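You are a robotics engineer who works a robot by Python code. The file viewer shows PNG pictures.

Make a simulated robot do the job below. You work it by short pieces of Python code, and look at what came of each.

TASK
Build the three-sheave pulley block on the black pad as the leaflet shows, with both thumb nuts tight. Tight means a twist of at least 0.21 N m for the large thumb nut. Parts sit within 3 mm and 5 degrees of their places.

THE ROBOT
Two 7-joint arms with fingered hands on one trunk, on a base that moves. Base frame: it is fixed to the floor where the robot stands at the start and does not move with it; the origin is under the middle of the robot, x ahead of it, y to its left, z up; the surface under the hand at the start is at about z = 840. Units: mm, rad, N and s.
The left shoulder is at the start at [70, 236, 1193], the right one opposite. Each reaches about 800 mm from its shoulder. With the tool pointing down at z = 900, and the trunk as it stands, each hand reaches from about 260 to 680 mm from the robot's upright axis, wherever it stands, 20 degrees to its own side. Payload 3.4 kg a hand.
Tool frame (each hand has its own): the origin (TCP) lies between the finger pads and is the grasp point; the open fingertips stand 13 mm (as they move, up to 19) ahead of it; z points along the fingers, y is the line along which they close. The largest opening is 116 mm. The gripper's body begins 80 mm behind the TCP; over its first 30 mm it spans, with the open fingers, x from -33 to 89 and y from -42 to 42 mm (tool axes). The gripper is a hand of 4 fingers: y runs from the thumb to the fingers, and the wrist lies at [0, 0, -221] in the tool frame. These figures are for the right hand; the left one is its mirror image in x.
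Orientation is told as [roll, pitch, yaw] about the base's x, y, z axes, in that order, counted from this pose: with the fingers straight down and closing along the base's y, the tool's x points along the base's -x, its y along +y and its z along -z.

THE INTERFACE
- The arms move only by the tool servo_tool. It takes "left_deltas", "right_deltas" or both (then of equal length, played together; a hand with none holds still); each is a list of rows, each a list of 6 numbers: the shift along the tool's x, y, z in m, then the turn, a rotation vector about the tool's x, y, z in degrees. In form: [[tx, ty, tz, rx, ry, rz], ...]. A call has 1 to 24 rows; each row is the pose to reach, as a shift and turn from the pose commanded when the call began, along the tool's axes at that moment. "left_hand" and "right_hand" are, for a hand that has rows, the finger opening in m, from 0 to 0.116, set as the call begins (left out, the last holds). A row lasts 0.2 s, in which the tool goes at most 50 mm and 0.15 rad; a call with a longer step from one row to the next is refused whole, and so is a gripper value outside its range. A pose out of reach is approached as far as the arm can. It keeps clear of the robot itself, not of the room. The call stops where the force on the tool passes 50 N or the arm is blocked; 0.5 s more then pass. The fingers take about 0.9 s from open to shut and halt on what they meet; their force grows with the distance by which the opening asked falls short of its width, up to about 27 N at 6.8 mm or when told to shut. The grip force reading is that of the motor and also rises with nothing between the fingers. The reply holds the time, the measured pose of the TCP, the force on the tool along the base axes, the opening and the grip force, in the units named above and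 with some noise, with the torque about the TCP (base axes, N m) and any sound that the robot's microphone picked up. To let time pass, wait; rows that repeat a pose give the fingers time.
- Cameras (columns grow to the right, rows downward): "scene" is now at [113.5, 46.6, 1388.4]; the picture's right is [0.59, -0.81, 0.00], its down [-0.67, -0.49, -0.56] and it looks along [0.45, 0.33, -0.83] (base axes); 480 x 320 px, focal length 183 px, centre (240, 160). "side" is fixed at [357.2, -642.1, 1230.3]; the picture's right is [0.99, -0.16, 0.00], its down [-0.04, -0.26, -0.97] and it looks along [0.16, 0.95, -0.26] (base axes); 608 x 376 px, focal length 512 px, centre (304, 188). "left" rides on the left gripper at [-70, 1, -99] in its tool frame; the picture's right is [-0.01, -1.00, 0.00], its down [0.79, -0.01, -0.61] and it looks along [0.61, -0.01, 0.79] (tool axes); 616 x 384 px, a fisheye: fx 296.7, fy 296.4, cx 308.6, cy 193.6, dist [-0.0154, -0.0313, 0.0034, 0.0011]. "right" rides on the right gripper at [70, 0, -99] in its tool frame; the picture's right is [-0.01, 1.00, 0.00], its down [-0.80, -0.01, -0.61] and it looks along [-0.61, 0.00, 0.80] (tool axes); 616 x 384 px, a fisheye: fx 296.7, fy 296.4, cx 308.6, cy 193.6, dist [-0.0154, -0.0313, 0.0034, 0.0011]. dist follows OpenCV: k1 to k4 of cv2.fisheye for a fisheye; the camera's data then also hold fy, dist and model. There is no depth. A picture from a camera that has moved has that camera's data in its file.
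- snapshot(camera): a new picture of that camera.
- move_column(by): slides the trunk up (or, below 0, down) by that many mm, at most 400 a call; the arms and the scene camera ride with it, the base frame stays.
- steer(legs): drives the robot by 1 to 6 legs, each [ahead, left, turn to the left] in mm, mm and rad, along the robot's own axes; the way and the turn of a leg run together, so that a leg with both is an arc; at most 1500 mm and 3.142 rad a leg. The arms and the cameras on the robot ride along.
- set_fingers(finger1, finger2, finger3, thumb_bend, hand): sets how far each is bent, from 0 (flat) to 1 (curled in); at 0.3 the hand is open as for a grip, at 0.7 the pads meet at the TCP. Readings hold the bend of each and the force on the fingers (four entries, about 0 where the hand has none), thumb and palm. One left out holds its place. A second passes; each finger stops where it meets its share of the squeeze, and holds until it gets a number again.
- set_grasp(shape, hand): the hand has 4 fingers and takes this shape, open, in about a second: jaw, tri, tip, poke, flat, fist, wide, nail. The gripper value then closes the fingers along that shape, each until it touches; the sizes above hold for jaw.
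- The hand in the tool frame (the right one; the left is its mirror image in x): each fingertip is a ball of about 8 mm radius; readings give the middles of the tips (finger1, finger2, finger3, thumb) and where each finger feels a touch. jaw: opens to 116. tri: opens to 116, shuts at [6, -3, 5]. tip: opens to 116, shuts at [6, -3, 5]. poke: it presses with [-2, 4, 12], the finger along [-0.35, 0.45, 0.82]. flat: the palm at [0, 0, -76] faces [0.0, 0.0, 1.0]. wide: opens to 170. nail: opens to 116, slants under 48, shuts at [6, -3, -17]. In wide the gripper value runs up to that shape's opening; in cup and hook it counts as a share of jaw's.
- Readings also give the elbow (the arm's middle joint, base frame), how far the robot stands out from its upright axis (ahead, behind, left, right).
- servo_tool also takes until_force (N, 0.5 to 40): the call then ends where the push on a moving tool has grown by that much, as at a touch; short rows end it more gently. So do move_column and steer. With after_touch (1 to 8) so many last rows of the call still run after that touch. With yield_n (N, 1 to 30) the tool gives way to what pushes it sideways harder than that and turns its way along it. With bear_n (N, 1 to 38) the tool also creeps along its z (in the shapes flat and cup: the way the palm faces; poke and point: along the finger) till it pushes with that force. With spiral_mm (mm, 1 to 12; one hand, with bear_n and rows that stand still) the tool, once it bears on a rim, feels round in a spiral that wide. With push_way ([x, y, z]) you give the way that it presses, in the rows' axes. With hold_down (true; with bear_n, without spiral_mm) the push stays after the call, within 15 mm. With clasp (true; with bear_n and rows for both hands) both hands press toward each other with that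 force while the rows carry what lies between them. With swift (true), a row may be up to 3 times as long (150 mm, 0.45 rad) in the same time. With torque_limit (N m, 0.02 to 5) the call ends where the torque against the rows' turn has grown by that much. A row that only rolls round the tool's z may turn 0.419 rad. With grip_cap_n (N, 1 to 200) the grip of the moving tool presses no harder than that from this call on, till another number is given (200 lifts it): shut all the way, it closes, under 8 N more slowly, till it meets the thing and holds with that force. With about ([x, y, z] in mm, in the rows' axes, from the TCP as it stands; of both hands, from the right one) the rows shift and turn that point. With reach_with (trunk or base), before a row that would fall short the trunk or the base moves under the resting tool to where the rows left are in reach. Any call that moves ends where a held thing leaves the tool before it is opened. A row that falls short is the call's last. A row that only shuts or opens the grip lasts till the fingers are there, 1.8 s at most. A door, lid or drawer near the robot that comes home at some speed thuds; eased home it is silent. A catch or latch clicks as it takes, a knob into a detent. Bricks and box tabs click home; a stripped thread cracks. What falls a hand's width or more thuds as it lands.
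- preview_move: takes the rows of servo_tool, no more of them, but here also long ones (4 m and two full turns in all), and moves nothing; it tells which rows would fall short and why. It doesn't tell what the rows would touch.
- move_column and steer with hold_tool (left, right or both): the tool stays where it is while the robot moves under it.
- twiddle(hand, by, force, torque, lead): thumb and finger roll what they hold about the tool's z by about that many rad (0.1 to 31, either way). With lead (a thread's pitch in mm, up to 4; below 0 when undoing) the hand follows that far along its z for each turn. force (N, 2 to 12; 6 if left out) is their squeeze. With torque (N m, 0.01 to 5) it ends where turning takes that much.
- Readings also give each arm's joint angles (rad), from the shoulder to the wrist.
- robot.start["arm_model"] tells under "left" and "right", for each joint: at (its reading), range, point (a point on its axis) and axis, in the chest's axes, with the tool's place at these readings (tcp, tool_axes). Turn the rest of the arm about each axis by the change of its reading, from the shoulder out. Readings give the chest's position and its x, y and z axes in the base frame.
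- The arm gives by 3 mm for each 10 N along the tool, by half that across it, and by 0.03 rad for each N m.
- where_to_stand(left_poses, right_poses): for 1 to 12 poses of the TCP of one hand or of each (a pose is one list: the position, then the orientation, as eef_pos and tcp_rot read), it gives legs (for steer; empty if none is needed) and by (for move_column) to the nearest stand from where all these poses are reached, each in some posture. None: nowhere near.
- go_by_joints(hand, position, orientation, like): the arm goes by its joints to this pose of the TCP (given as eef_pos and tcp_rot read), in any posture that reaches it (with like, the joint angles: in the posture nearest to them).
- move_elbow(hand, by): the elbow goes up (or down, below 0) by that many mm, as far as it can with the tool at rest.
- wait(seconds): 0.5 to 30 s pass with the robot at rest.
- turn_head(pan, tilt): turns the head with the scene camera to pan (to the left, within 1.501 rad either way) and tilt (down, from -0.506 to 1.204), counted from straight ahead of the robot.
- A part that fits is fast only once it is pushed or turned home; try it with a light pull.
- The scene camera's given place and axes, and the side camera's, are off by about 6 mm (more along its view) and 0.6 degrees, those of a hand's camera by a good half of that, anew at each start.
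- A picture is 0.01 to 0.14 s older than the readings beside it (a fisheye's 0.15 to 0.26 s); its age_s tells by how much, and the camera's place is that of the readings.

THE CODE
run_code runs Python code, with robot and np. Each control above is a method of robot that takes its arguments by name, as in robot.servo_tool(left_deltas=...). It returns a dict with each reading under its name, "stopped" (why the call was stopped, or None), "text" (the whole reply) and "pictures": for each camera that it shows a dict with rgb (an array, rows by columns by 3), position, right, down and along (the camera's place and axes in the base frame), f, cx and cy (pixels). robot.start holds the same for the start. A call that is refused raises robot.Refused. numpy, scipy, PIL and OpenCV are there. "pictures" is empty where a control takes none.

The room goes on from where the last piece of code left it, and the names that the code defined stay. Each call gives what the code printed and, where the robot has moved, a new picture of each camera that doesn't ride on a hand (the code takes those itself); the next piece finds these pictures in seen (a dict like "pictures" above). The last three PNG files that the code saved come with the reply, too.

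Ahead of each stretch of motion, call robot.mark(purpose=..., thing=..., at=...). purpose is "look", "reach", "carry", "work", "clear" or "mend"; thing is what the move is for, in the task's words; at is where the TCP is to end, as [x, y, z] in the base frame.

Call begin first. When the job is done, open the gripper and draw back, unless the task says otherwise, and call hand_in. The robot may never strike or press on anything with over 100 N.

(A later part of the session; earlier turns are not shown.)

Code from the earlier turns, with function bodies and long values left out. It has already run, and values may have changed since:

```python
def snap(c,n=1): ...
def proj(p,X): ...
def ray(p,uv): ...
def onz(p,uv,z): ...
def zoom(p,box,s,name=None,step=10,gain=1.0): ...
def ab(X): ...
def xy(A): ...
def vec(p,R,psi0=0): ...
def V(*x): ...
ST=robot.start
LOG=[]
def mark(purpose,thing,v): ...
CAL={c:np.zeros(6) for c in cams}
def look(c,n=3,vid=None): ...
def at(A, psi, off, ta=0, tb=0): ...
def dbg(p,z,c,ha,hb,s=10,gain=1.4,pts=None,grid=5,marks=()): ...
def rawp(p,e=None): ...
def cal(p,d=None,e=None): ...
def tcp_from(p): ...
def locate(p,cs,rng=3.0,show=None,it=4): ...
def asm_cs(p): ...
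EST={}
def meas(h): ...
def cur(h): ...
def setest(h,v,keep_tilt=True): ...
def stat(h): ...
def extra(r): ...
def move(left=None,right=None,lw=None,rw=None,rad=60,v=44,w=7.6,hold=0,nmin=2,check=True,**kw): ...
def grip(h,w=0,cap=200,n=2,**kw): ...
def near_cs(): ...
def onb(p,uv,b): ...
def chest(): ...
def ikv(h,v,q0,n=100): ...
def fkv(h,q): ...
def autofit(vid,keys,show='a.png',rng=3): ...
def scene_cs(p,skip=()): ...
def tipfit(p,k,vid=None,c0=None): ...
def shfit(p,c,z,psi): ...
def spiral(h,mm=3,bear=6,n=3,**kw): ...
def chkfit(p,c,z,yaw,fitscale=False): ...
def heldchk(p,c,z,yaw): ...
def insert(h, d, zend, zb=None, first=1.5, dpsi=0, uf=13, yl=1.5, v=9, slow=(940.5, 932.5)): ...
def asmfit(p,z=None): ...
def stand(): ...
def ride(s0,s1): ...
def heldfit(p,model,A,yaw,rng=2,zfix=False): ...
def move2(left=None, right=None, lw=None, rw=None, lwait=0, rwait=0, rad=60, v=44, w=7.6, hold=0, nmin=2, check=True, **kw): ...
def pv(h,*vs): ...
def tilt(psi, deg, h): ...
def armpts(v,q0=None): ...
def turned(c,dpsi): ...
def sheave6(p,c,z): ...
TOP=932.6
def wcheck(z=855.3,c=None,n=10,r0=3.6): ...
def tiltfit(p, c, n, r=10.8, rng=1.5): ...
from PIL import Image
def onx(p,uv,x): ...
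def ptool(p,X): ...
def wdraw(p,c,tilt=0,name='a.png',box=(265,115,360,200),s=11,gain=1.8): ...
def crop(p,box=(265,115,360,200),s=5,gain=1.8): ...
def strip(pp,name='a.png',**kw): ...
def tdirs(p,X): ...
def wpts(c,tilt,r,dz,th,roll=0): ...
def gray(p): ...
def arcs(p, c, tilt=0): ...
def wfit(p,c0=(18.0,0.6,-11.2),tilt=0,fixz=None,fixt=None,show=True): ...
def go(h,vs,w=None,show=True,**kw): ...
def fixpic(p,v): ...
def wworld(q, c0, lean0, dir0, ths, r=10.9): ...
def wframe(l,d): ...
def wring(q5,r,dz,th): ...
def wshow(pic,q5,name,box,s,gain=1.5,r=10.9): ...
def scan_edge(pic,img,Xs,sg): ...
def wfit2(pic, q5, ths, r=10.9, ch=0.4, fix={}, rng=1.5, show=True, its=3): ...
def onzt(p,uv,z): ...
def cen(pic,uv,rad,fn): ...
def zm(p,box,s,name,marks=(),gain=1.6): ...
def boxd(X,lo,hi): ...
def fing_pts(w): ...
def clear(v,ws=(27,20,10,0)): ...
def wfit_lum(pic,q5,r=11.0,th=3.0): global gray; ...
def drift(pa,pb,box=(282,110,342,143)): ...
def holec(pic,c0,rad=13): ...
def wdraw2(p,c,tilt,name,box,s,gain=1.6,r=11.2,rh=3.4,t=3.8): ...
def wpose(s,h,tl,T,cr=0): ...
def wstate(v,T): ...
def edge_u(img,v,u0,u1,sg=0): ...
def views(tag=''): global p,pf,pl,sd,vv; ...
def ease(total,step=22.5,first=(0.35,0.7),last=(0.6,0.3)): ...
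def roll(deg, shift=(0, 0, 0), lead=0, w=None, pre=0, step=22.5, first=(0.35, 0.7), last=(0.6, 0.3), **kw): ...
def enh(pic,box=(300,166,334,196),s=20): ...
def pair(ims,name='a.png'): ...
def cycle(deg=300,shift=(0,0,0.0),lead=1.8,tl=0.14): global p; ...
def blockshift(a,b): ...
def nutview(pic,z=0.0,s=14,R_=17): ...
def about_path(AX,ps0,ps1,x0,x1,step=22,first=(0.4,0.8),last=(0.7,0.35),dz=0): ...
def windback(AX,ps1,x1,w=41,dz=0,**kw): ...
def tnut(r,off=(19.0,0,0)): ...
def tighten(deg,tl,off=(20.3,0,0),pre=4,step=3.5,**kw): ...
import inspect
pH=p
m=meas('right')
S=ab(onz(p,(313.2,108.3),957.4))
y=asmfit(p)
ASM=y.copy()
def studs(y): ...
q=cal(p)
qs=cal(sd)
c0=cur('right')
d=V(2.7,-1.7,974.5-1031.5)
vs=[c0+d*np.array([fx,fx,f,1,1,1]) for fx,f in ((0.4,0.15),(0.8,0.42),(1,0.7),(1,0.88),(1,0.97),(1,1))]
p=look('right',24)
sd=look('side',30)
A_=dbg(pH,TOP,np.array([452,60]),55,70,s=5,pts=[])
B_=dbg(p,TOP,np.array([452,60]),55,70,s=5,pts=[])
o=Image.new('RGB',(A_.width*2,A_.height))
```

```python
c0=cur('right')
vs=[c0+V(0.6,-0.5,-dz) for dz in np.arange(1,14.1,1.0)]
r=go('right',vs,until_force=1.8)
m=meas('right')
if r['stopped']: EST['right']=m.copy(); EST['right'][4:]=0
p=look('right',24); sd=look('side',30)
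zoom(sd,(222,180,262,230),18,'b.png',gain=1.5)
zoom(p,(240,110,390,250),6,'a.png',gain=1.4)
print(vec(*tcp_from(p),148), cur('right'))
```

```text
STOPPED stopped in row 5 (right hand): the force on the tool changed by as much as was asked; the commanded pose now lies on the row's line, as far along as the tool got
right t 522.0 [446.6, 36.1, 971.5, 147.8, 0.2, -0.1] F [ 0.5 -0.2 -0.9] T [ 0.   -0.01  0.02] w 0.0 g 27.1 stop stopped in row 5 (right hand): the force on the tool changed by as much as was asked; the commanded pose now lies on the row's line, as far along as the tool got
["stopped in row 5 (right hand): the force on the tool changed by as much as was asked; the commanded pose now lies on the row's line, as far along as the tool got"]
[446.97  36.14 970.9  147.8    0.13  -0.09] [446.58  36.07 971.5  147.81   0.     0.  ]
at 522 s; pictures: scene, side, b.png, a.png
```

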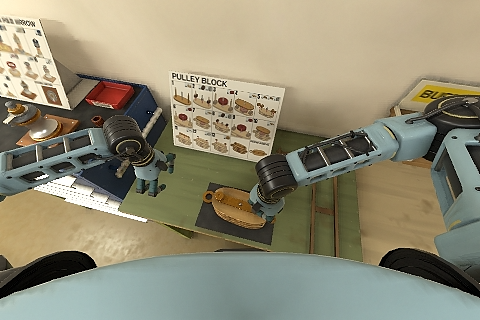

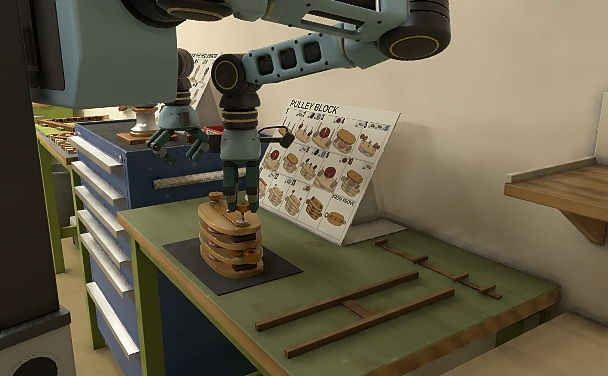

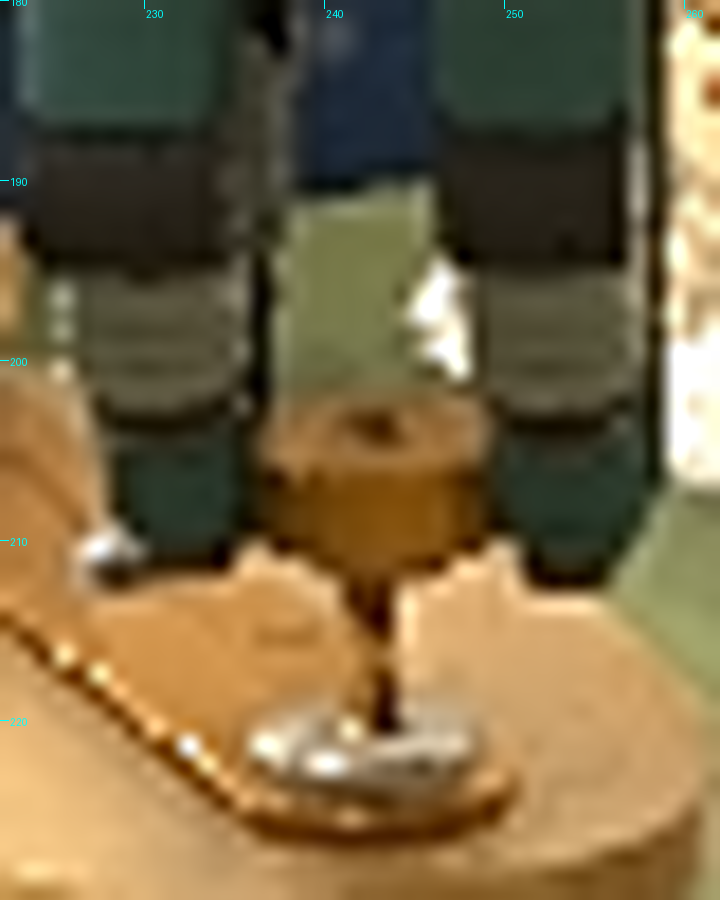

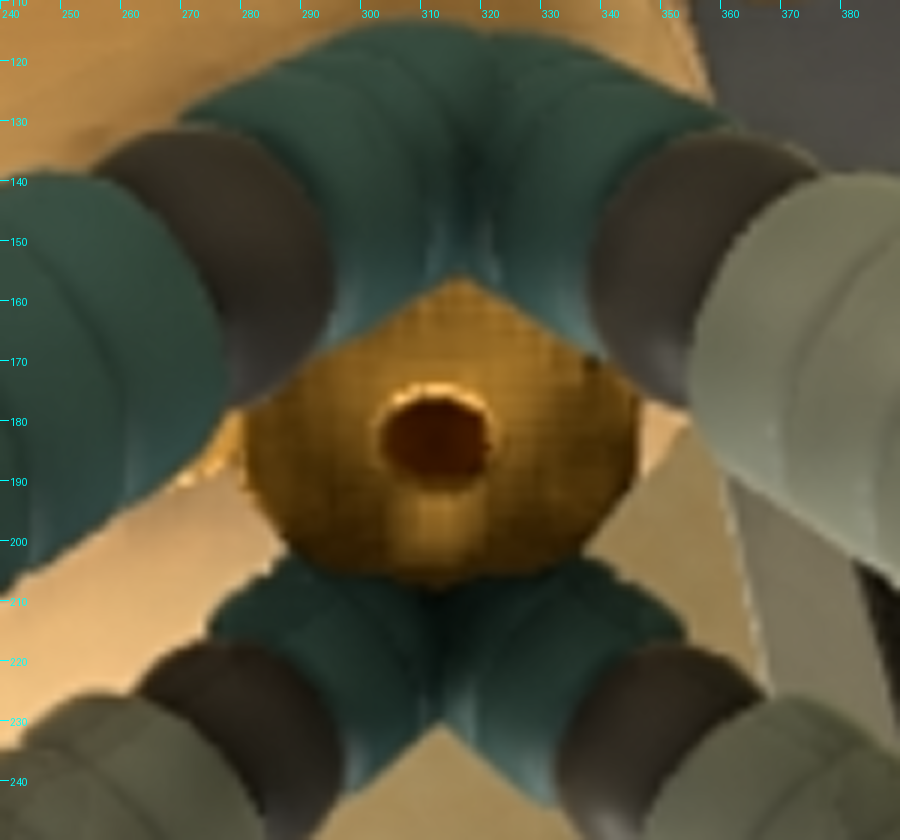

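```python
c0=cur('right')
vs=[c0+V(-0.6,-0.2,0.2),c0+V(-1.1,-0.4,0.0)]+[c0+V(-1.1,-0.4,-dz) for dz in np.arange(0.7,13.1,1.0)]
r=go('right',vs,until_force=1.8)
m=meas('right')
if r['stopped']: EST['right']=m.copy(); EST['right'][4:]=0
p=look('right',24); sd=look('side',30)
zoom(sd,(222,180,262,230),18,'b.png',gain=1.5)
zoom(p,(240,110,390,250),6,'a.png',gain=1.4)
print(vec(*tcp_from(p),148), cur('right'))
```

```text
STOPPED stopped in row 15 (right hand): the force on the tool changed by as much as was asked; the commanded pose now lies on the row's line, as far along as the tool got
right t 525.5 [445.4, 35.8, 959.3, 147.8, 0.1, -0.1] F [-1.2  1.1 -1.8] T [ 0.01  0.02 -0.03] w 0.0 g 26.8 stop stopped in row 15 (right hand): the force on the tool changed by as much as was asked; the commanded pose now lies on the row's line, as far along as the tool got
["stopped in row 15 (right hand): the force on the tool changed by as much as was asked; the commanded pose now lies on the row's line, as far along as the tool got"]
[445.33  35.48 959.64 147.78  -0.01  -0.1 ] [445.38  35.75 959.32 147.8    0.     0.  ]
at 526 s; pictures: scene, side, b.png, a.png
```

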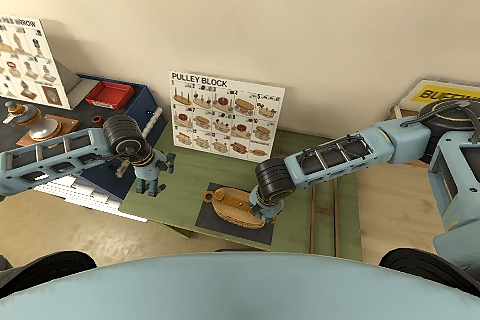

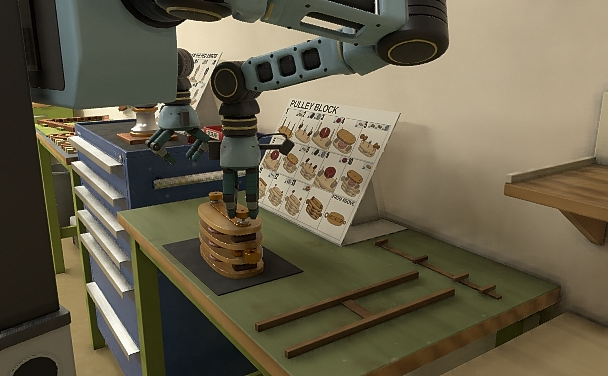

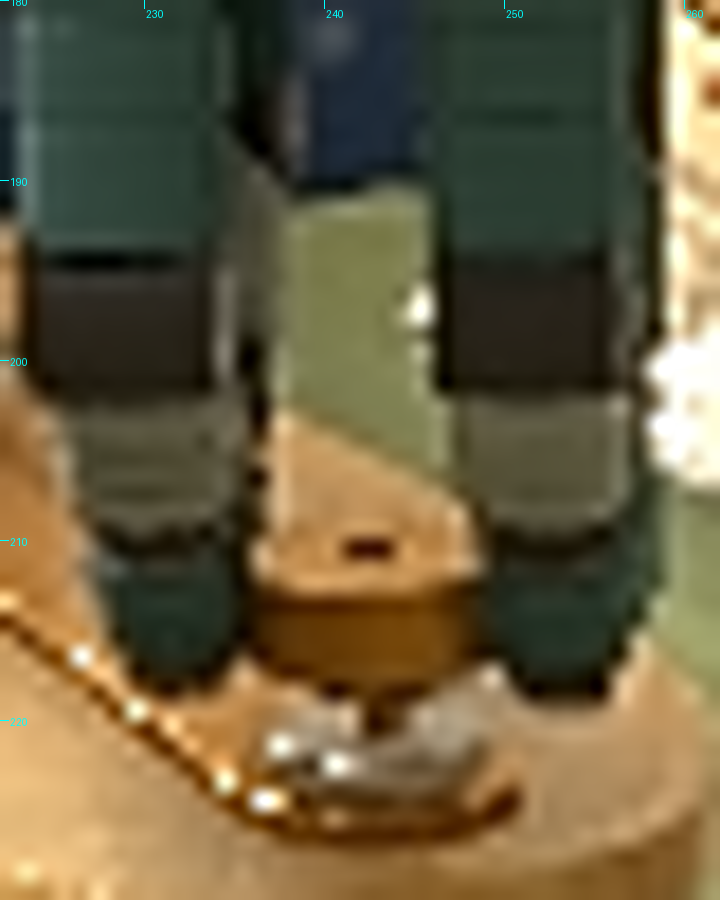

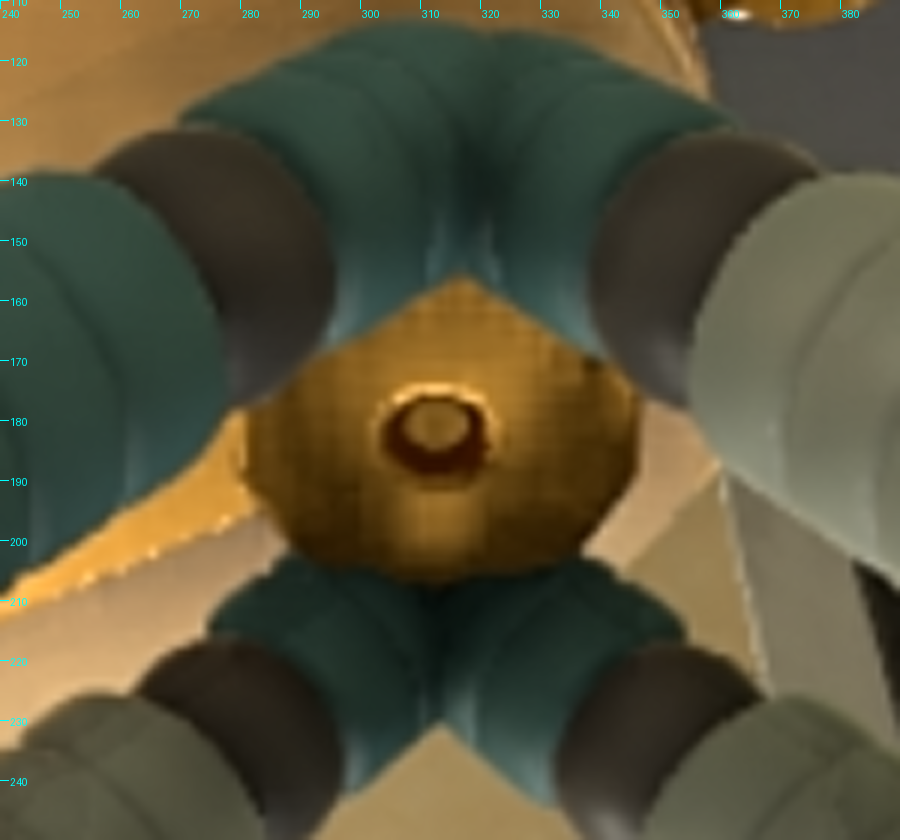

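```python
print(ST["right joints allow a turn about the tool's z of"])
sdA=sd
mark('work','thumb nut',cur('right')+V(0,0,-1))
r=roll(288,shift=(0,0,0),lead=1.2,torque_limit=0.15,grip_cap_n=18)
p=look('right',24); sd=look('side',30)
zoom(sd,(222,180,262,230),18,'b.png',gain=1.5)
zoom(p,(240,110,390,250),6,'a.png',gain=1.4)
print(blockshift(sdA,sd))
```

```text
[5.585, -1.047]
right t 529.1 [444.9, 35.6, 957.8, -140.4, 0.4, 0.0] F [ 0.6  1.  -0.2] T [0.02 0.   0.04] w 0.0 g 18.2 stop None
  j7 moved 266.8 rows 15 room [0.698, -6.109]
[('left end', 0.994, [-0.019999999552965164, -0.029999999329447746]), ('right end', 0.988, [0.0, 0.029999999329447746])]
at 529 s; pictures: scene, side, b.png, a.png
```

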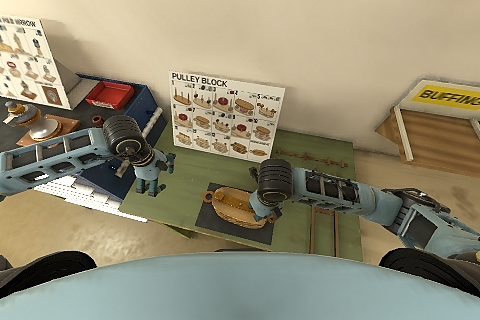

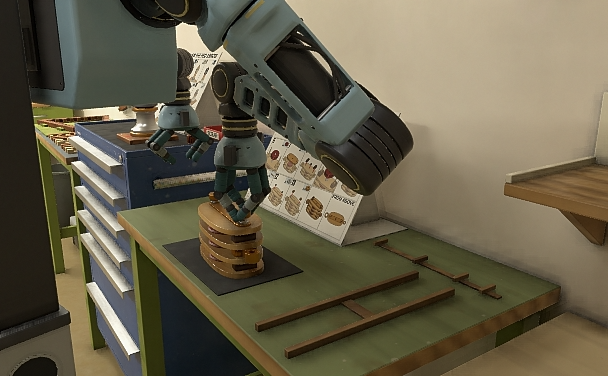

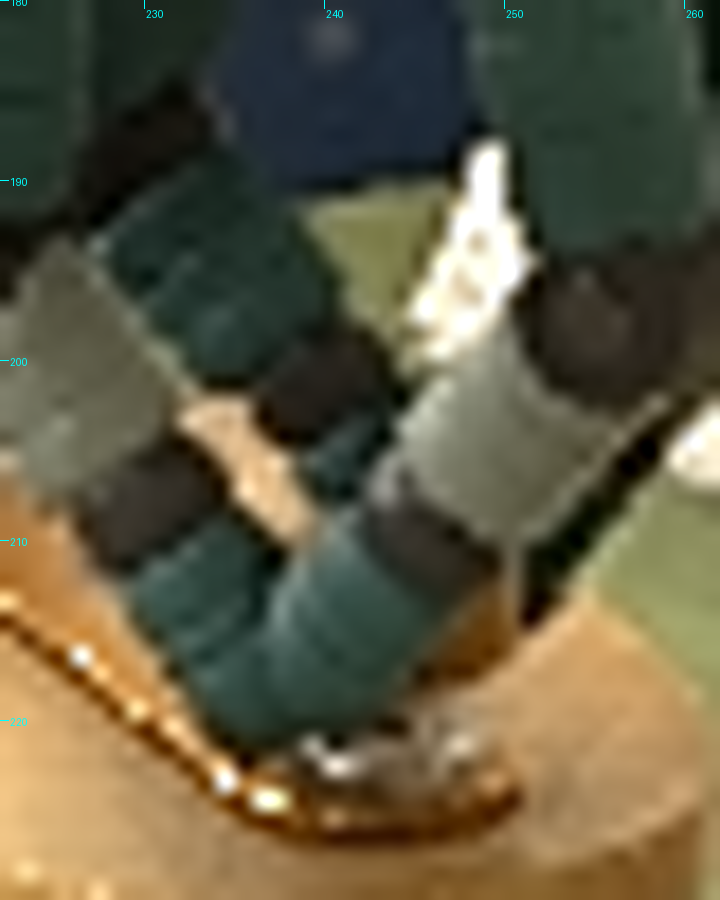

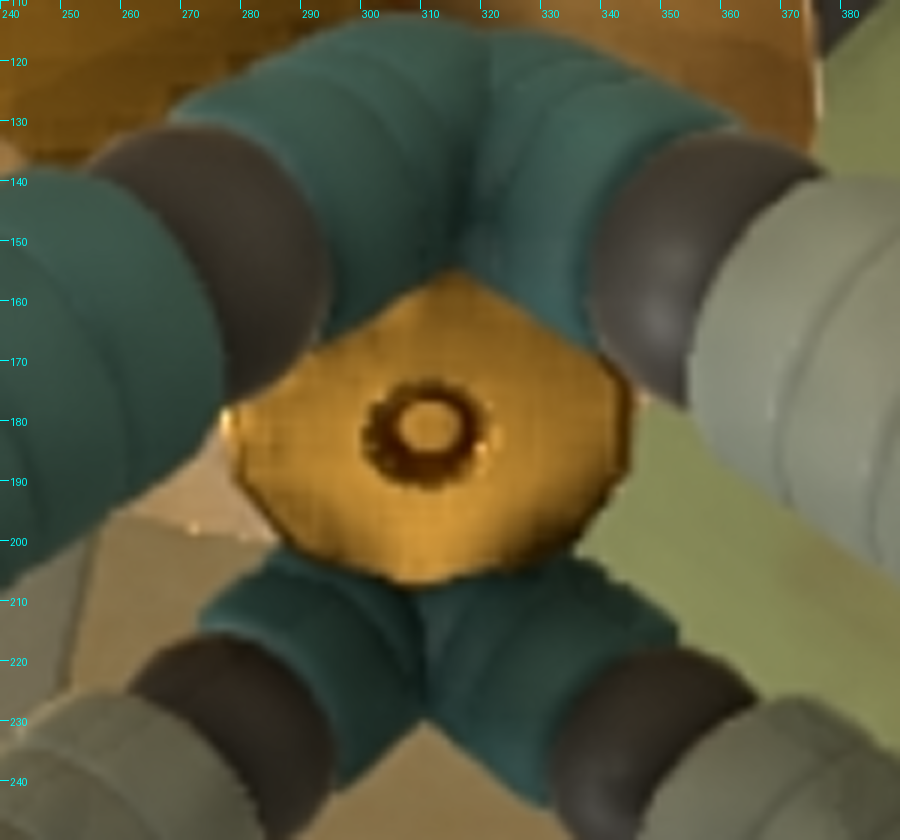

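```python
print(ab(ST['right_elbow']),ST['right_joint angles'])
for l in LOG[-45:]:
    if 'right_elbow' in l: print(l['clock'],ab(l['right_elbow']).round(0),l['right_joint angles'],round(np.degrees(l['right_tcp_rot'][2])-24.7))
print(robot.preview_move(right_deltas=[[0,0,0,0,0,-a] for a in (100,200,300)])['text'])
```

```text
[ 458.25 -262.5  1118.1 ] [0.565, 0.586, -1.232, 2.304, 0.75, -1.848, 2.569]
411.0 [ 496. -354. 1270.] [1.379, 1.047, -2.121, 1.539, 1.449, -0.696, -1.466] 41
411.8 [ 499. -349. 1264.] [1.354, 1.026, -2.117, 1.525, 1.431, -0.663, -1.436] 40
413.6 [ 497. -345. 1264.] [1.342, 1.018, -2.114, 1.508, 1.435, -0.656, -1.443] 40
415.3 [ 497. -345. 1264.] [1.339, 1.016, -2.112, 1.503, 1.436, -0.656, -1.445] 40
416.8 [ 499. -352. 1270.] [1.367, 1.037, -2.11, 1.754, 1.183, -0.737, -1.112] 40
417.9 [ 499. -352. 1270.] [1.367, 1.037, -2.11, 1.752, 1.187, -0.737, -1.117] 40
421.1 [ 538. -270. 1242.] [1.286, 0.693, -1.979, 2.471, 0.553, -1.351, -0.075] 41
422.4 [ 550. -244. 1248.] [1.344, 0.606, -1.888, 2.274, 1.009, -1.333, -0.262] 41
423.6 [ 551. -245. 1249.] [1.34, 0.595, -1.887, 2.262, 1.009, -1.332, -0.264] 41
426.2 [ 514. -332. 1280.] [1.461, 0.951, -2.162, 2.379, 0.998, -1.169, -1.332] 90
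427.1 [ 514. -332. 1280.] [1.461, 0.951, -2.162, 2.379, 0.998, -1.169, -1.33] 90
428.9 [ 519. -309. 1243.] [1.29, 0.838, -2.199, 2.185, 0.852, -1.056, -1.29] 90
431.0 [ 519. -309. 1243.] [1.29, 0.841, -2.201, 2.187, 0.848, -1.054, -1.29] 90
431.8 [ 520. -311. 1244.] [1.3, 0.853, -2.199, 2.204, 0.857, -1.063, -1.295] 90
434.3 [ 552. -101. 1266.] [1.424, 0.07, -1.813, 1.766, 1.374, -1.354, -1.161] 90
436.9 [ 553.  -99. 1260.] [1.407, 0.075, -1.833, 1.773, 1.349, -1.337, -1.152] 90
438.7 [ 554.  -99. 1259.] [1.398, 0.073, -1.84, 1.763, 1.34, -1.33, -1.155] 90
441.6 [ 521. -115. 1166.] [0.995, 0.113, -1.504, 1.763, 1.009, -1.665, 2.581] -132
447.4 [ 555.  -92. 1280.] [1.491, 0.04, -1.911, 1.766, 1.415, -1.253, -2.548] -189
452.4 [ 521. -117. 1167.] [1.0, 0.112, -1.511, 1.763, 1.009, -1.663, 2.534] -129
456.9 [ 556.  -94. 1279.] [1.475, 0.045, -1.915, 1.77, 1.395, -1.25, -2.545] -189
461.7 [ 520. -120. 1167.] [1.007, 0.113, -1.524, 1.761, 1.012, -1.653, 2.534] -129
466.1 [ 553.  -91. 1281.] [1.482, 0.037, -1.92, 1.763, 1.408, -1.248, -2.634] -184
470.8 [ 521. -118. 1171.] [1.021, 0.112, -1.536, 1.761, 1.025, -1.644, 2.543] -129
475.2 [ 551.  -90. 1278.] [1.471, 0.038, -1.92, 1.758, 1.398, -1.248, -2.634] -184
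480.1 [ 522. -117. 1174.] [1.025, 0.115, -1.541, 1.761, 1.026, -1.637, 2.541] -129
480.7 [ 522. -117. 1174.] [1.025, 0.115, -1.541, 1.761, 1.026, -1.637, 2.539] -129
483.2 [ 516. -119. 1163.] [0.976, 0.113, -1.503, 1.758, 0.99, -1.669, 2.862] -149
487.1 [ 546.  -87. 1251.] [1.354, 0.031, -1.813, 1.669, 1.325, -1.351, -0.599] 55
488.8 [ 546.  -92. 1250.] [1.356, 0.035, -1.812, 1.669, 1.325, -1.349, -0.602] 55
491.9 [ 551. -102. 1245.] [1.337, 0.079, -1.789, 1.691, 1.306, -1.367, -0.138] 28
495.8 [ 547.  -78. 1266.] [1.408, -0.003, -1.874, 1.696, 1.365, -1.293, -1.531] 112
496.4 [ 548.  -81. 1268.] [1.415, 0.005, -1.873, 1.723, 1.361, -1.297, -1.513] 112
498.5 [ 548.  -82. 1269.] [1.414, 0.005, -1.873, 1.721, 1.363, -1.297, -1.513] 112
502.5 [ 547.  -85. 1255.] [1.368, 0.017, -1.836, 1.682, 1.339, -1.339, -1.065] 84
504.4 [ 551.  -90. 1270.] [1.412, 0.042, -1.778, 1.749, 1.37, -1.391, -0.988] 80
508.8 [ 533. -286. 1238.] [1.206, 0.757, -1.677, 0.806, 1.627, -1.124, -1.274] 0
510.4 [ 534. -263. 1224.] [1.15, 0.67, -1.712, 0.661, 1.689, -1.059, -1.342] 0
512.2 [ 535. -259. 1218.] [1.148, 0.654, -1.707, 0.632, 1.695, -1.065, -1.358] 0
513.7 [ 531. -281. 1234.] [1.203, 0.737, -1.71, 0.778, 1.656, -1.098, -1.285] 0
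519.0 [ 559. -238. 1304.] [1.522, 0.595, -1.785, 2.405, 1.358, -1.442, -2.079] 148
520.5 [ 557. -234. 1269.] [1.433, 0.569, -1.93, 2.323, 1.178, -1.346, -2.087] 148
522.0 [ 556. -236. 1275.] [1.433, 0.574, -1.932, 2.321, 1.176, -1.342, -2.091] 148
525.5 [ 556. -236. 1264.] [1.408, 0.565, -1.955, 2.302, 1.14, -1.326, -2.087] 148
529.1 [ 458. -263. 1118.] [0.565, 0.586, -1.232, 2.304, 0.75, -1.848, 2.569] -140
every row is in reach
right fingertips at the last pose, as now bent (base frame): [[408.0, 216.0, 955.0], [370.0, 215.0, 956.0], [370.0, 221.0, 954.0], [409.0, 223.0, 956.0]]
at 529 s; pictures: scene, side
```

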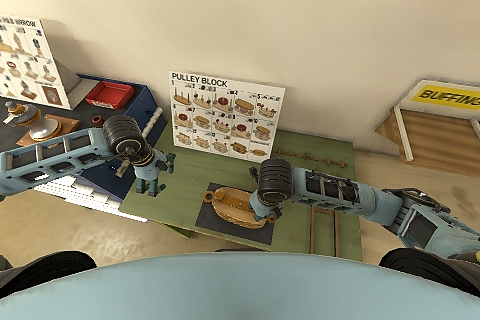

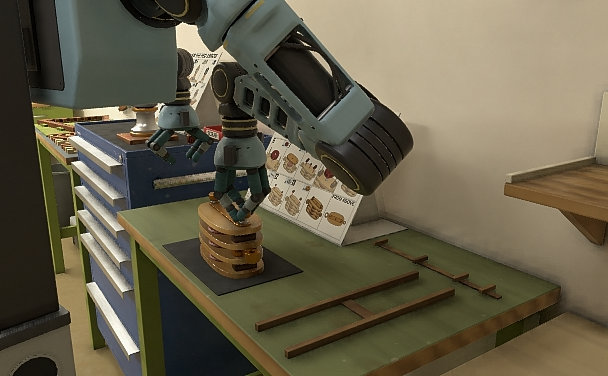

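```python
NUTP=[]
r=cycle(deg=310,lead=1.1,tl=0.12)
sd=look('side',30)
strip([NUTP[-1][1],p],'a.png',box=(270,140,355,220),s=7,gain=1.4)
zoom(NUTP[-1][2],(222,190,262,230),18,'b.png',gain=1.5)
print(blockshift(sdA,NUTP[-1][2]),blockshift(sdA,sd))
```

```text
right t 533.5 [444.9, 35.7, 959.4, 169.8, 0.1, 0.0] F [ 0.4  0.1 -0.9] T [-0.   -0.01 -0.02] w 18.0 g 0.1 stop None
  j7 moved -287.9 rows 16 room [6.109, -0.698]
right t 538.5 [445.4, 36.6, 958.7, -140.3, 0.1, -0.1] F [-0.1  2.9 -0.5] T [-0.   -0.01  0.02] w 0.2 g 18.2 stop None
  j7 moved 287.6 rows 19 room [0.698, -6.109]
[('left end', 0.996, [-0.029999999329447746, -0.009999999776482582]), ('right end', 0.99, [0.009999999776482582, 0.0])] [('left end', 0.989, [0.019999999552965164, -0.009999999776482582]), ('right end', 0.983, [-0.0, 0.019999999552965164])]
at 538 s; pictures: scene, side, a.png, b.png
```

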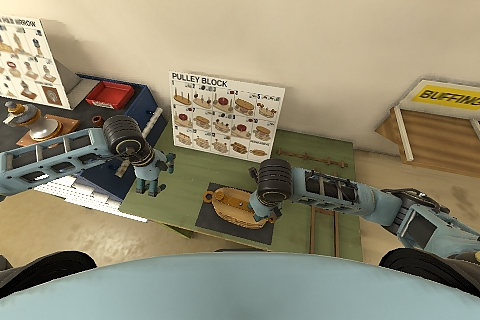

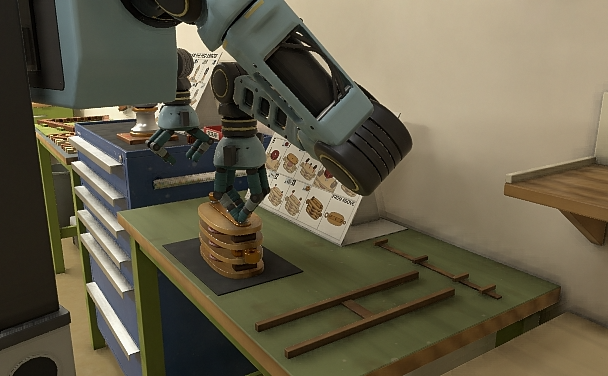

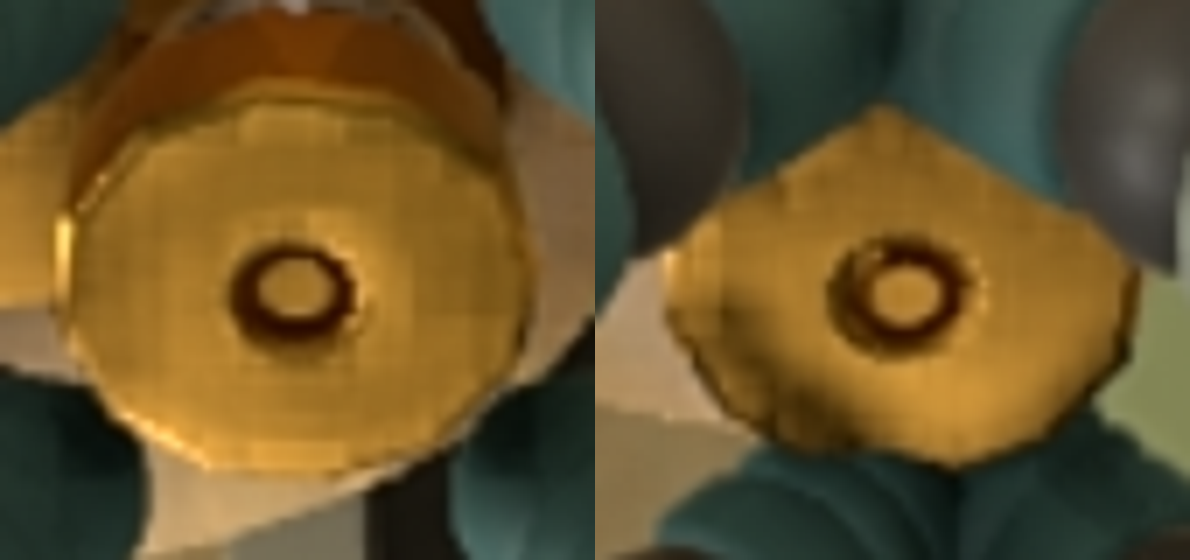

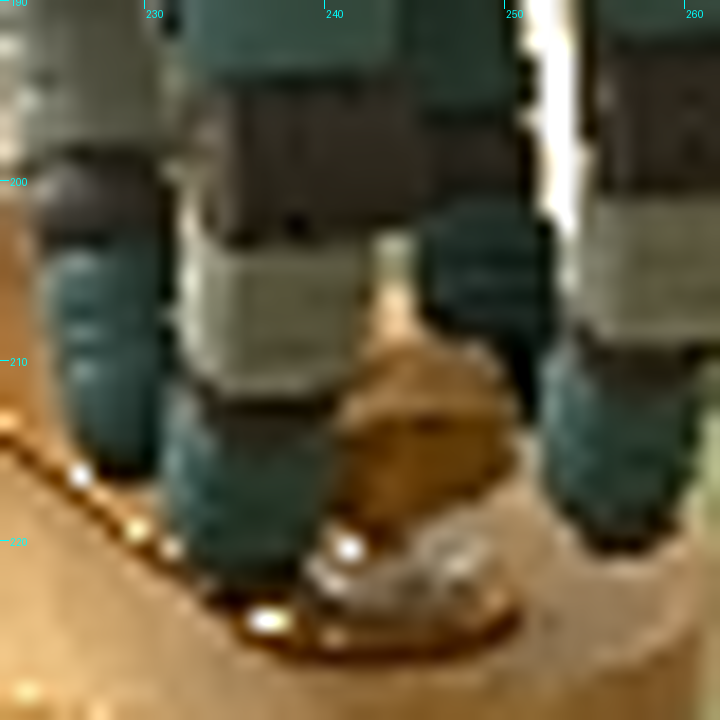

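```python
r=cycle(deg=310,lead=1.2,tl=0.12)
sd=look('side',30)
strip([NUTP[-1][1],p],'a.png',box=(270,140,355,220),s=7,gain=1.4)
zoom(NUTP[-1][2],(222,190,262,230),18,'b.png',gain=1.5)
print(blockshift(sdA,NUTP[-1][2]),blockshift(sdA,sd))
```

```text
right t 542.8 [445.0, 38.3, 958.1, 169.9, -0.1, 0.1] F [-0.2  0.5  0.3] T [0. 0. 0.] w 18.4 g 0.0 stop None
  j7 moved -287.5 rows 16 room [6.109, -0.698]
right t 547.9 [445.2, 36.4, 956.9, -140.6, 0.4, 0.0] F [ 1.1  5.4 -0.4] T [ 0.03 -0.03  0.01] w 0.0 g 17.7 stop None
  j7 moved 288.5 rows 19 room [0.698, -6.109]
[('left end', 0.987, [0.009999999776482582, 0.019999999552965164]), ('right end', 0.98, [-0.019999999552965164, 0.029999999329447746])] [('left end', 0.954, [-0.11999999731779099, 0.03999999910593033]), ('right end', 0.969, [-0.03999999910593033, 0.03999999910593033])]
at 548 s; pictures: scene, side, a.png, b.png
```

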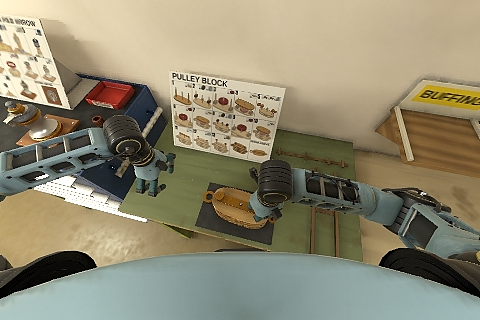

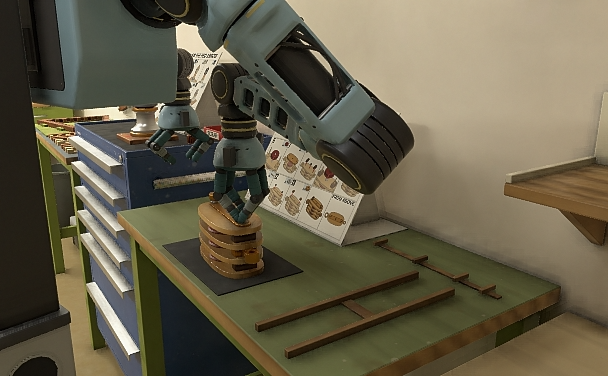

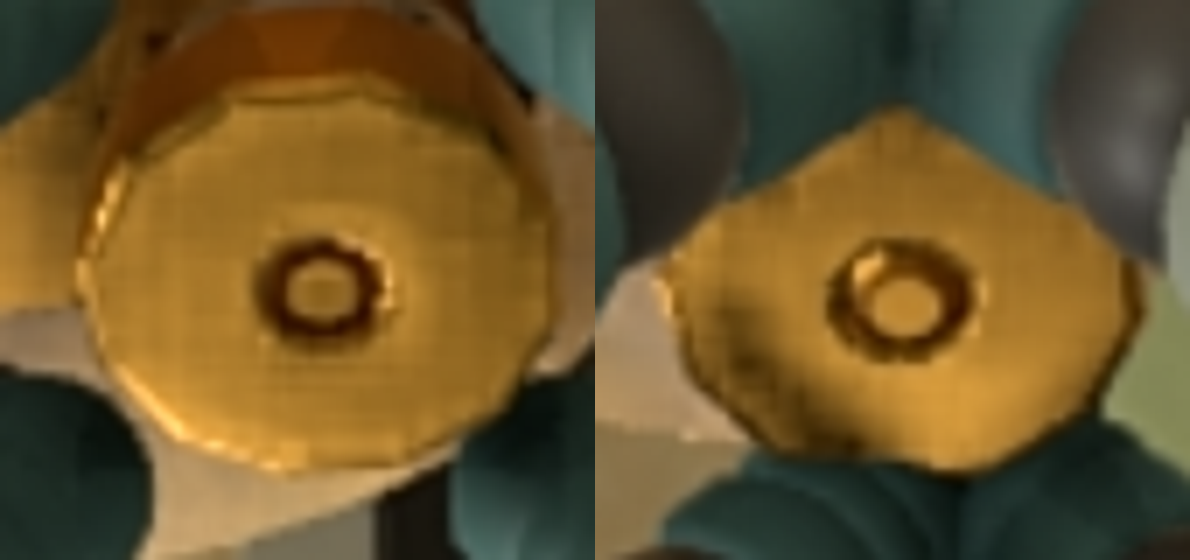

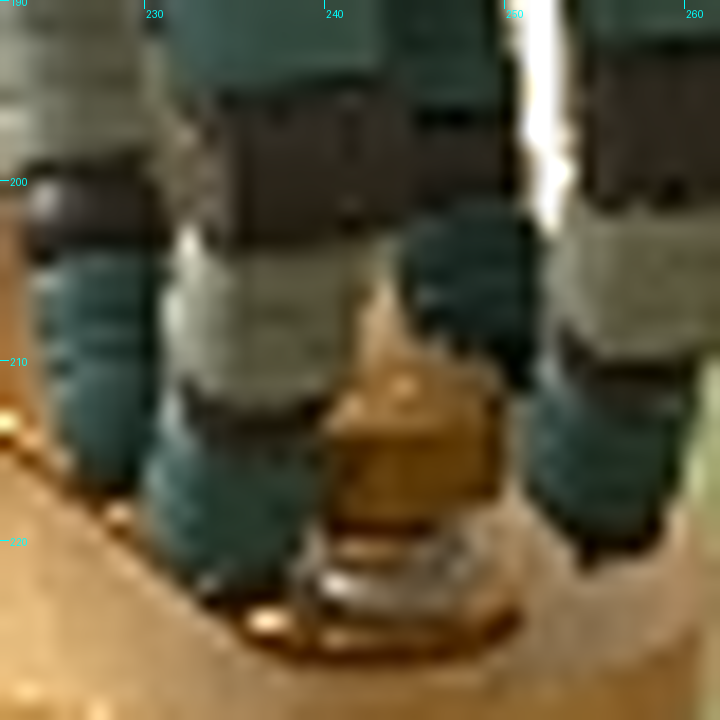

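```python
r=cycle(deg=310,shift=(0,-0.4,0),lead=1.2,tl=0.12)
sd=look('side',30)
strip([NUTP[-1][1],p],'a.png',box=(270,140,355,220),s=7,gain=1.4)
zoom(NUTP[-1][2],(222,190,262,230),18,'b.png',gain=1.5)
print(blockshift(sdA,NUTP[-1][2]),blockshift(sdA,sd))
```

```text
right t 553.0 [445.0, 35.5, 956.7, 169.9, -0.1, -0.1] F [ 0.1  0.6 -0.4] T [ 0.    0.   -0.03] w 18.0 g 0.1 stop None
  j7 moved -288.8 rows 16 room [6.109, -0.698]
right t 558.1 [445.6, 37.3, 955.5, -140.5, 0.1, -0.0] F [-1.3 -0.3 -0.4] T [-0.01 -0.02  0.02] w 0.0 g 13.0 stop None
  j7 moved 287.9 rows 19 room [0.698, -6.109]
[('left end', 0.954, [-0.10000000149011612, 0.07000000029802322]), ('right end', 0.963, [-0.07999999821186066, 0.05000000074505806])] [('left end', 0.945, [-0.09000000357627869, 0.029999999329447746]), ('right end', 0.969, [-0.05000000074505806, 0.029999999329447746])]
at 558 s; pictures: scene, side, a.png, b.png
```

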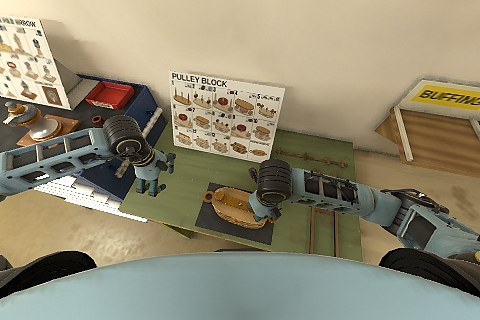

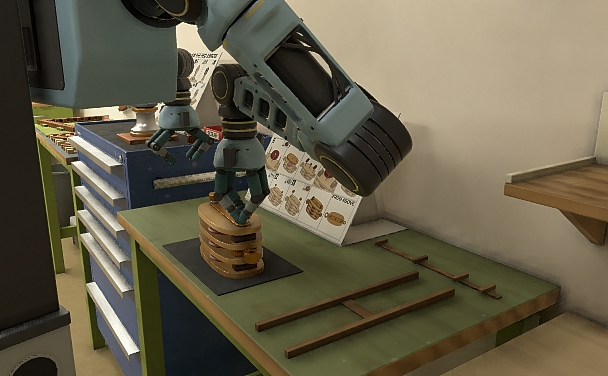

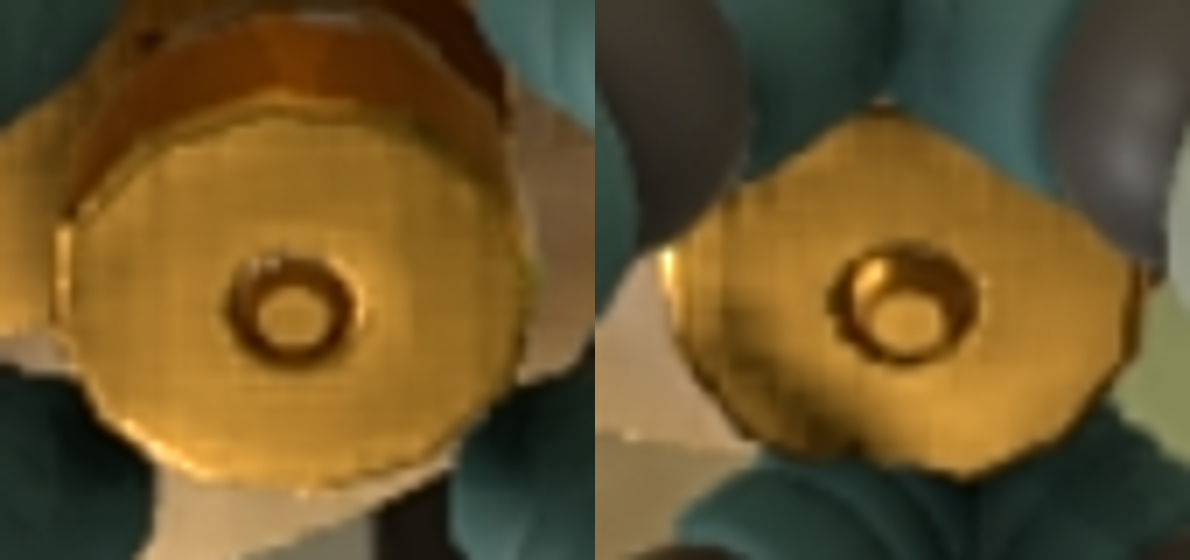

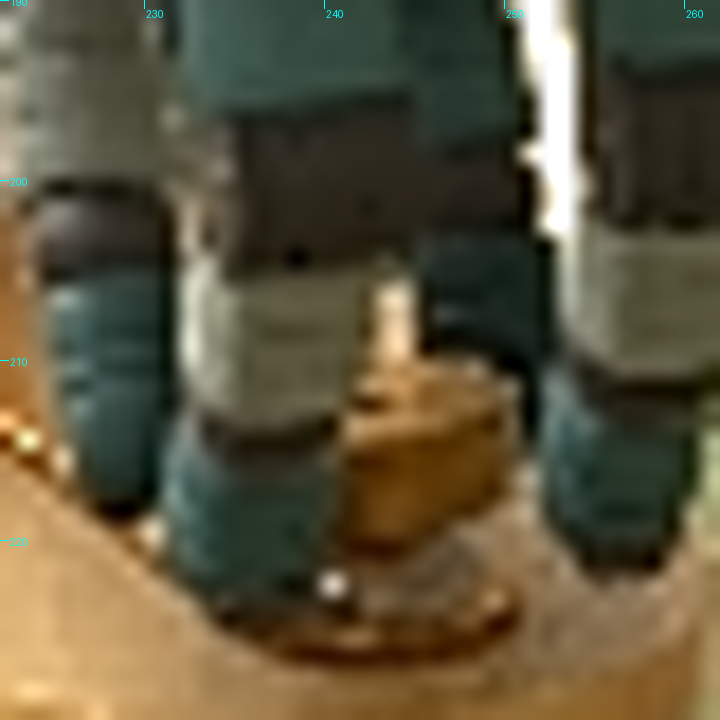

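```python
r=cycle(deg=310,shift=(0,0,0),lead=0.8,tl=0.09)
sd=look('side',30)
strip([NUTP[-1][1],p],'a.png',box=(270,140,355,220),s=7,gain=1.4)
zoom(sd,(222,190,262,230),18,'b.png',gain=1.5)
print(blockshift(sdA,NUTP[-1][2]),blockshift(sdA,sd))
```

```text
right t 562.5 [445.3, 36.6, 956.3, 169.9, -0.0, 0.1] F [ 1.  -0.5  0. ] T [-0.04  0.01 -0.02] w 17.6 g 0.0 stop None
  j7 moved -287.5 rows 16 room [6.109, -0.698]
STOPPED stopped in row 19 (right hand): the torque grew by the amount asked; the commanded pose is now the measured one
right t 567.1 [445.8, 37.3, 954.9, -115.6, -0.1, -0.0] F [-1.1 -0.3  0.2] T [-0.01  0.   -0.02] w 0.0 g 15.8 stop stopped in row 19 (right hand): the torque grew by the amount asked; the commanded pose is now the measured one
['stopped in row 19 (right hand): the torque grew by the amount asked; the commanded pose is now the measured one']
  j7 moved 266.2 rows 19 room [1.047, -5.585]
[('left end', 0.951, [-0.10000000149011612, 0.05000000074505806]), ('right end', 0.966, [-0.03999999910593033, 0.029999999329447746])] [('left end', 0.894, [0.3499999940395355, -0.0]), ('right end', 0.949, [-0.25, -0.10000000149011612])]
at 567 s; pictures: scene, side, a.png, b.png
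```

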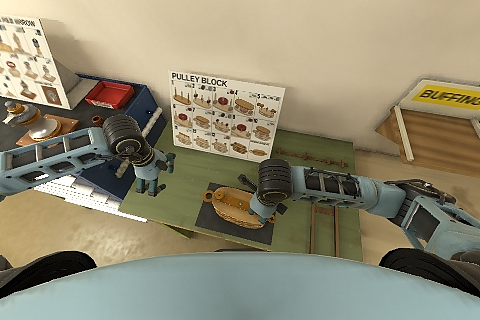

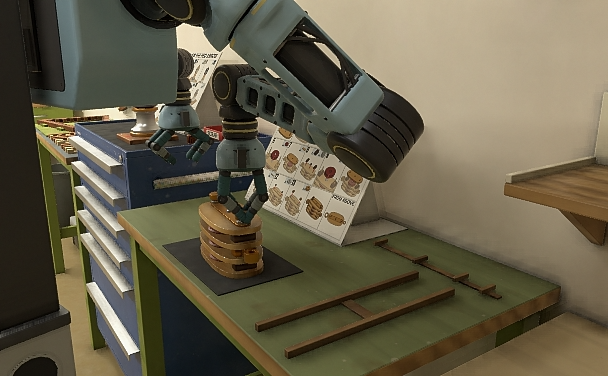

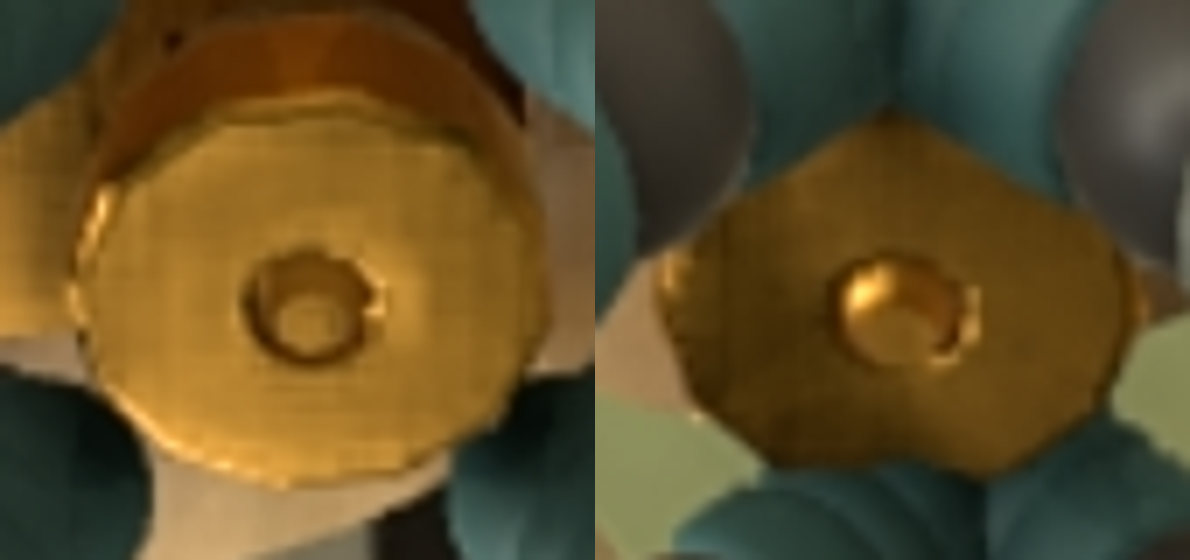

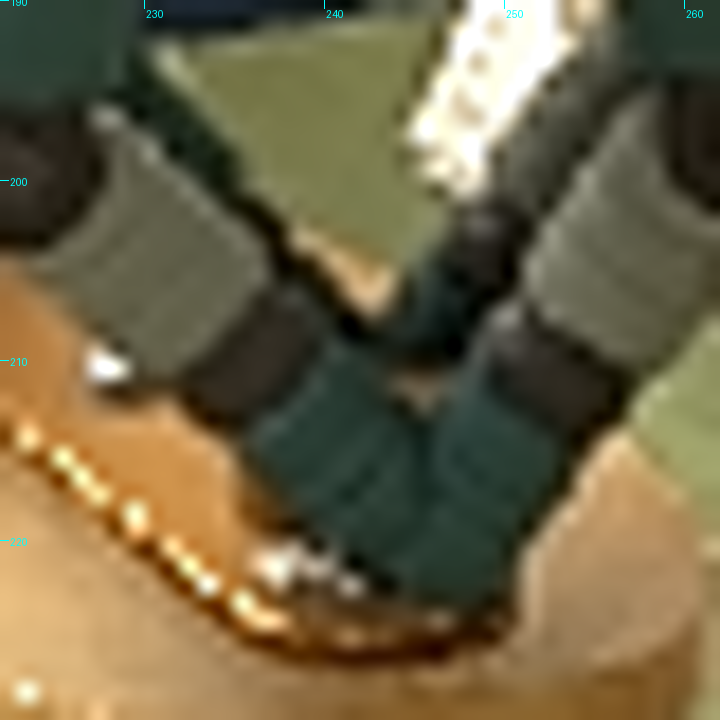

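```python
for l in LOG:
    if 486<l.get('clock',0)<505 and 'right_eef_pos' in l:
        print(l['clock'],ab(l['right_eef_pos']).round(1),round(np.degrees(l['right_tcp_rot'][2])-24.7,1),l['right_width'],l['right_fingertips'],l['right_finger forces'],l.get('right_touch'),np.round(ab(l['right_ft_force']),1),np.round(ab(l['right_ft_torque']),2))
print(cur('right'),meas('right'),cur('left'),meas('left'))
pl=look('left',24); q=cal(pl)
zoom(pl,(200,150,420,384),4,'a.png',gain=1.4)
NL=np.array([462.5,177.5,954.5]); NR=np.array([445.4,36.9,954.5])
print(proj(q,xy(NL)))
pv('left',at(NL+[0,0,20],100,[19,0,0]),at(NL,100,[19,0,0]),at(NL,50,[19,0,0]))
print(ST['left_joint angles'],ST["left joints allow a turn about the tool's z of"])
```

```text
487.1 [470.9 198.1 955.1] 55.3 41.4 [[18.4, 28.7, 3.8], [-19.2, 27.5, 4.4], [-19.9, -29.2, 4.8], [18.3, -28.2, 5.2]] [0.1, 0.1, 0.0, 0.0, 0.1, 0.0] None [0.7 0.3 0.2] [0.02 0.02 0.02]
488.8 [472.4 197.6 954.8] 55.3 16.0 [[18.8, 22.2, 4.6], [-18.5, 6.5, 4.9], [-18.7, -7.0, 4.6], [17.8, -21.8, 4.9]] [0.0, 0.0, 0.0, 0.0, 0.1, 0.0] None [-1.1 -0.6 -0.3] [-0.01  0.04 -0.01]
491.9 [480.8 189.7 955.6] 27.6 14.0 [[19.0, 16.8, 4.4], [-18.8, 5.2, 3.6], [-18.9, -4.7, 4.3], [17.9, -15.0, 3.6]] [22.1, 0.1, 0.0, 0.0, 22.7, 0.1] [[18.9, 12.6, 4.2], None, None, [21.1, -11.8, 2.9]] [ 3.6  1.6 -0.2] [ 0.   -0.01  0.16]
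495.8 [454.  197.4 953.5] 112.2 38.1 [[18.7, 27.6, 5.4], [-18.8, 27.1, 4.6], [-19.8, -27.0, 5.4], [18.6, -27.1, 4.5]] [0.0, 0.0, 0.0, 0.1, 0.0, 0.1] None [ 0.6 -0.7 -1. ] [-0.02 -0.01 -0.03]
496.4 [450.7 195.2 958. ] 112.4 38.1 [[18.7, 27.6, 5.4], [-18.8, 27.1, 4.6], [-19.8, -27.0, 5.4], [18.6, -27.1, 4.5]] [0.1, 0.0, 0.1, 0.0, 0.1, 0.0] None [-0.1  0.3  0.4] [-0.    0.02 -0.01]
498.5 [449.9 196.  955.7] 112.2 15.8 [[18.5, 18.6, 5.5], [-18.4, 4.7, 3.0], [-18.3, -5.2, 3.5], [18.7, -17.2, 2.7]] [25.1, 0.0, 0.0, 0.0, 24.8, 0.1] [[19.2, 13.0, 4.9], None, None, [18.9, -12.5, 2.5]] [-0.8 -0.1 -0.2] [ 0.03  0.11 -0.04]
502.5 [461.3 197.  953.8] 83.6 16.0 [[18.6, 16.3, 3.4], [-18.4, 4.7, 3.0], [-18.3, -5.2, 3.5], [18.6, -16.9, 3.4]] [27.7, 0.0, 0.0, 0.0, 28.5, 0.1] [[16.8, 13.1, 3.9], None, None, [19.4, -13.1, 3.3]] [ 0.9 -0.5  2.7] [-0.03  0.01  0.21]
504.4 [459.9 195.9 986.3] 80.5 37.6 [[18.8, 26.3, 4.9], [-18.3, 27.7, 4.6], [-18.8, -27.1, 4.3], [18.5, -27.0, 5.0]] [0.0, 0.0, 0.1, 0.0, 0.0, 0.0] None [-0.  -0.1 -0.3] [-0.02 -0.    0.  ]
[445.45  36.14 954.66 -96.39   0.     0.  ] [ 445.76   37.27  954.87 -115.57   -0.08   -0.01] [460.86 359.79 982.3   89.7    0.     0.  ] [462.21 360.34 980.5   89.64   0.24  -0.39]
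[306.45 332.86]
[[475.0, 192.0, 954.0, 50.0, 0.0, 0.0]] every row is in reach
left fingertips at the last pose, as now bent (base frame): [[329.0, 398.0, 969.0], [319.0, 361.0, 970.0], [371.0, 347.0, 970.0], [381.0, 384.0, 970.0]]
Traceback (most recent call last):
  File "code273", line 10, in <module>
    print(ST['left_joint angles'],ST["left joints allow a turn about the tool's z of"])
                                  ~~^^^^^^^^^^^^^^^^^^^^^^^^^^^^^^^^^^^^^^^^^^^^^^^^^^
KeyError: "left joints allow a turn about the tool's z of"
at 567 s; pictures: scene, side, a.png
```

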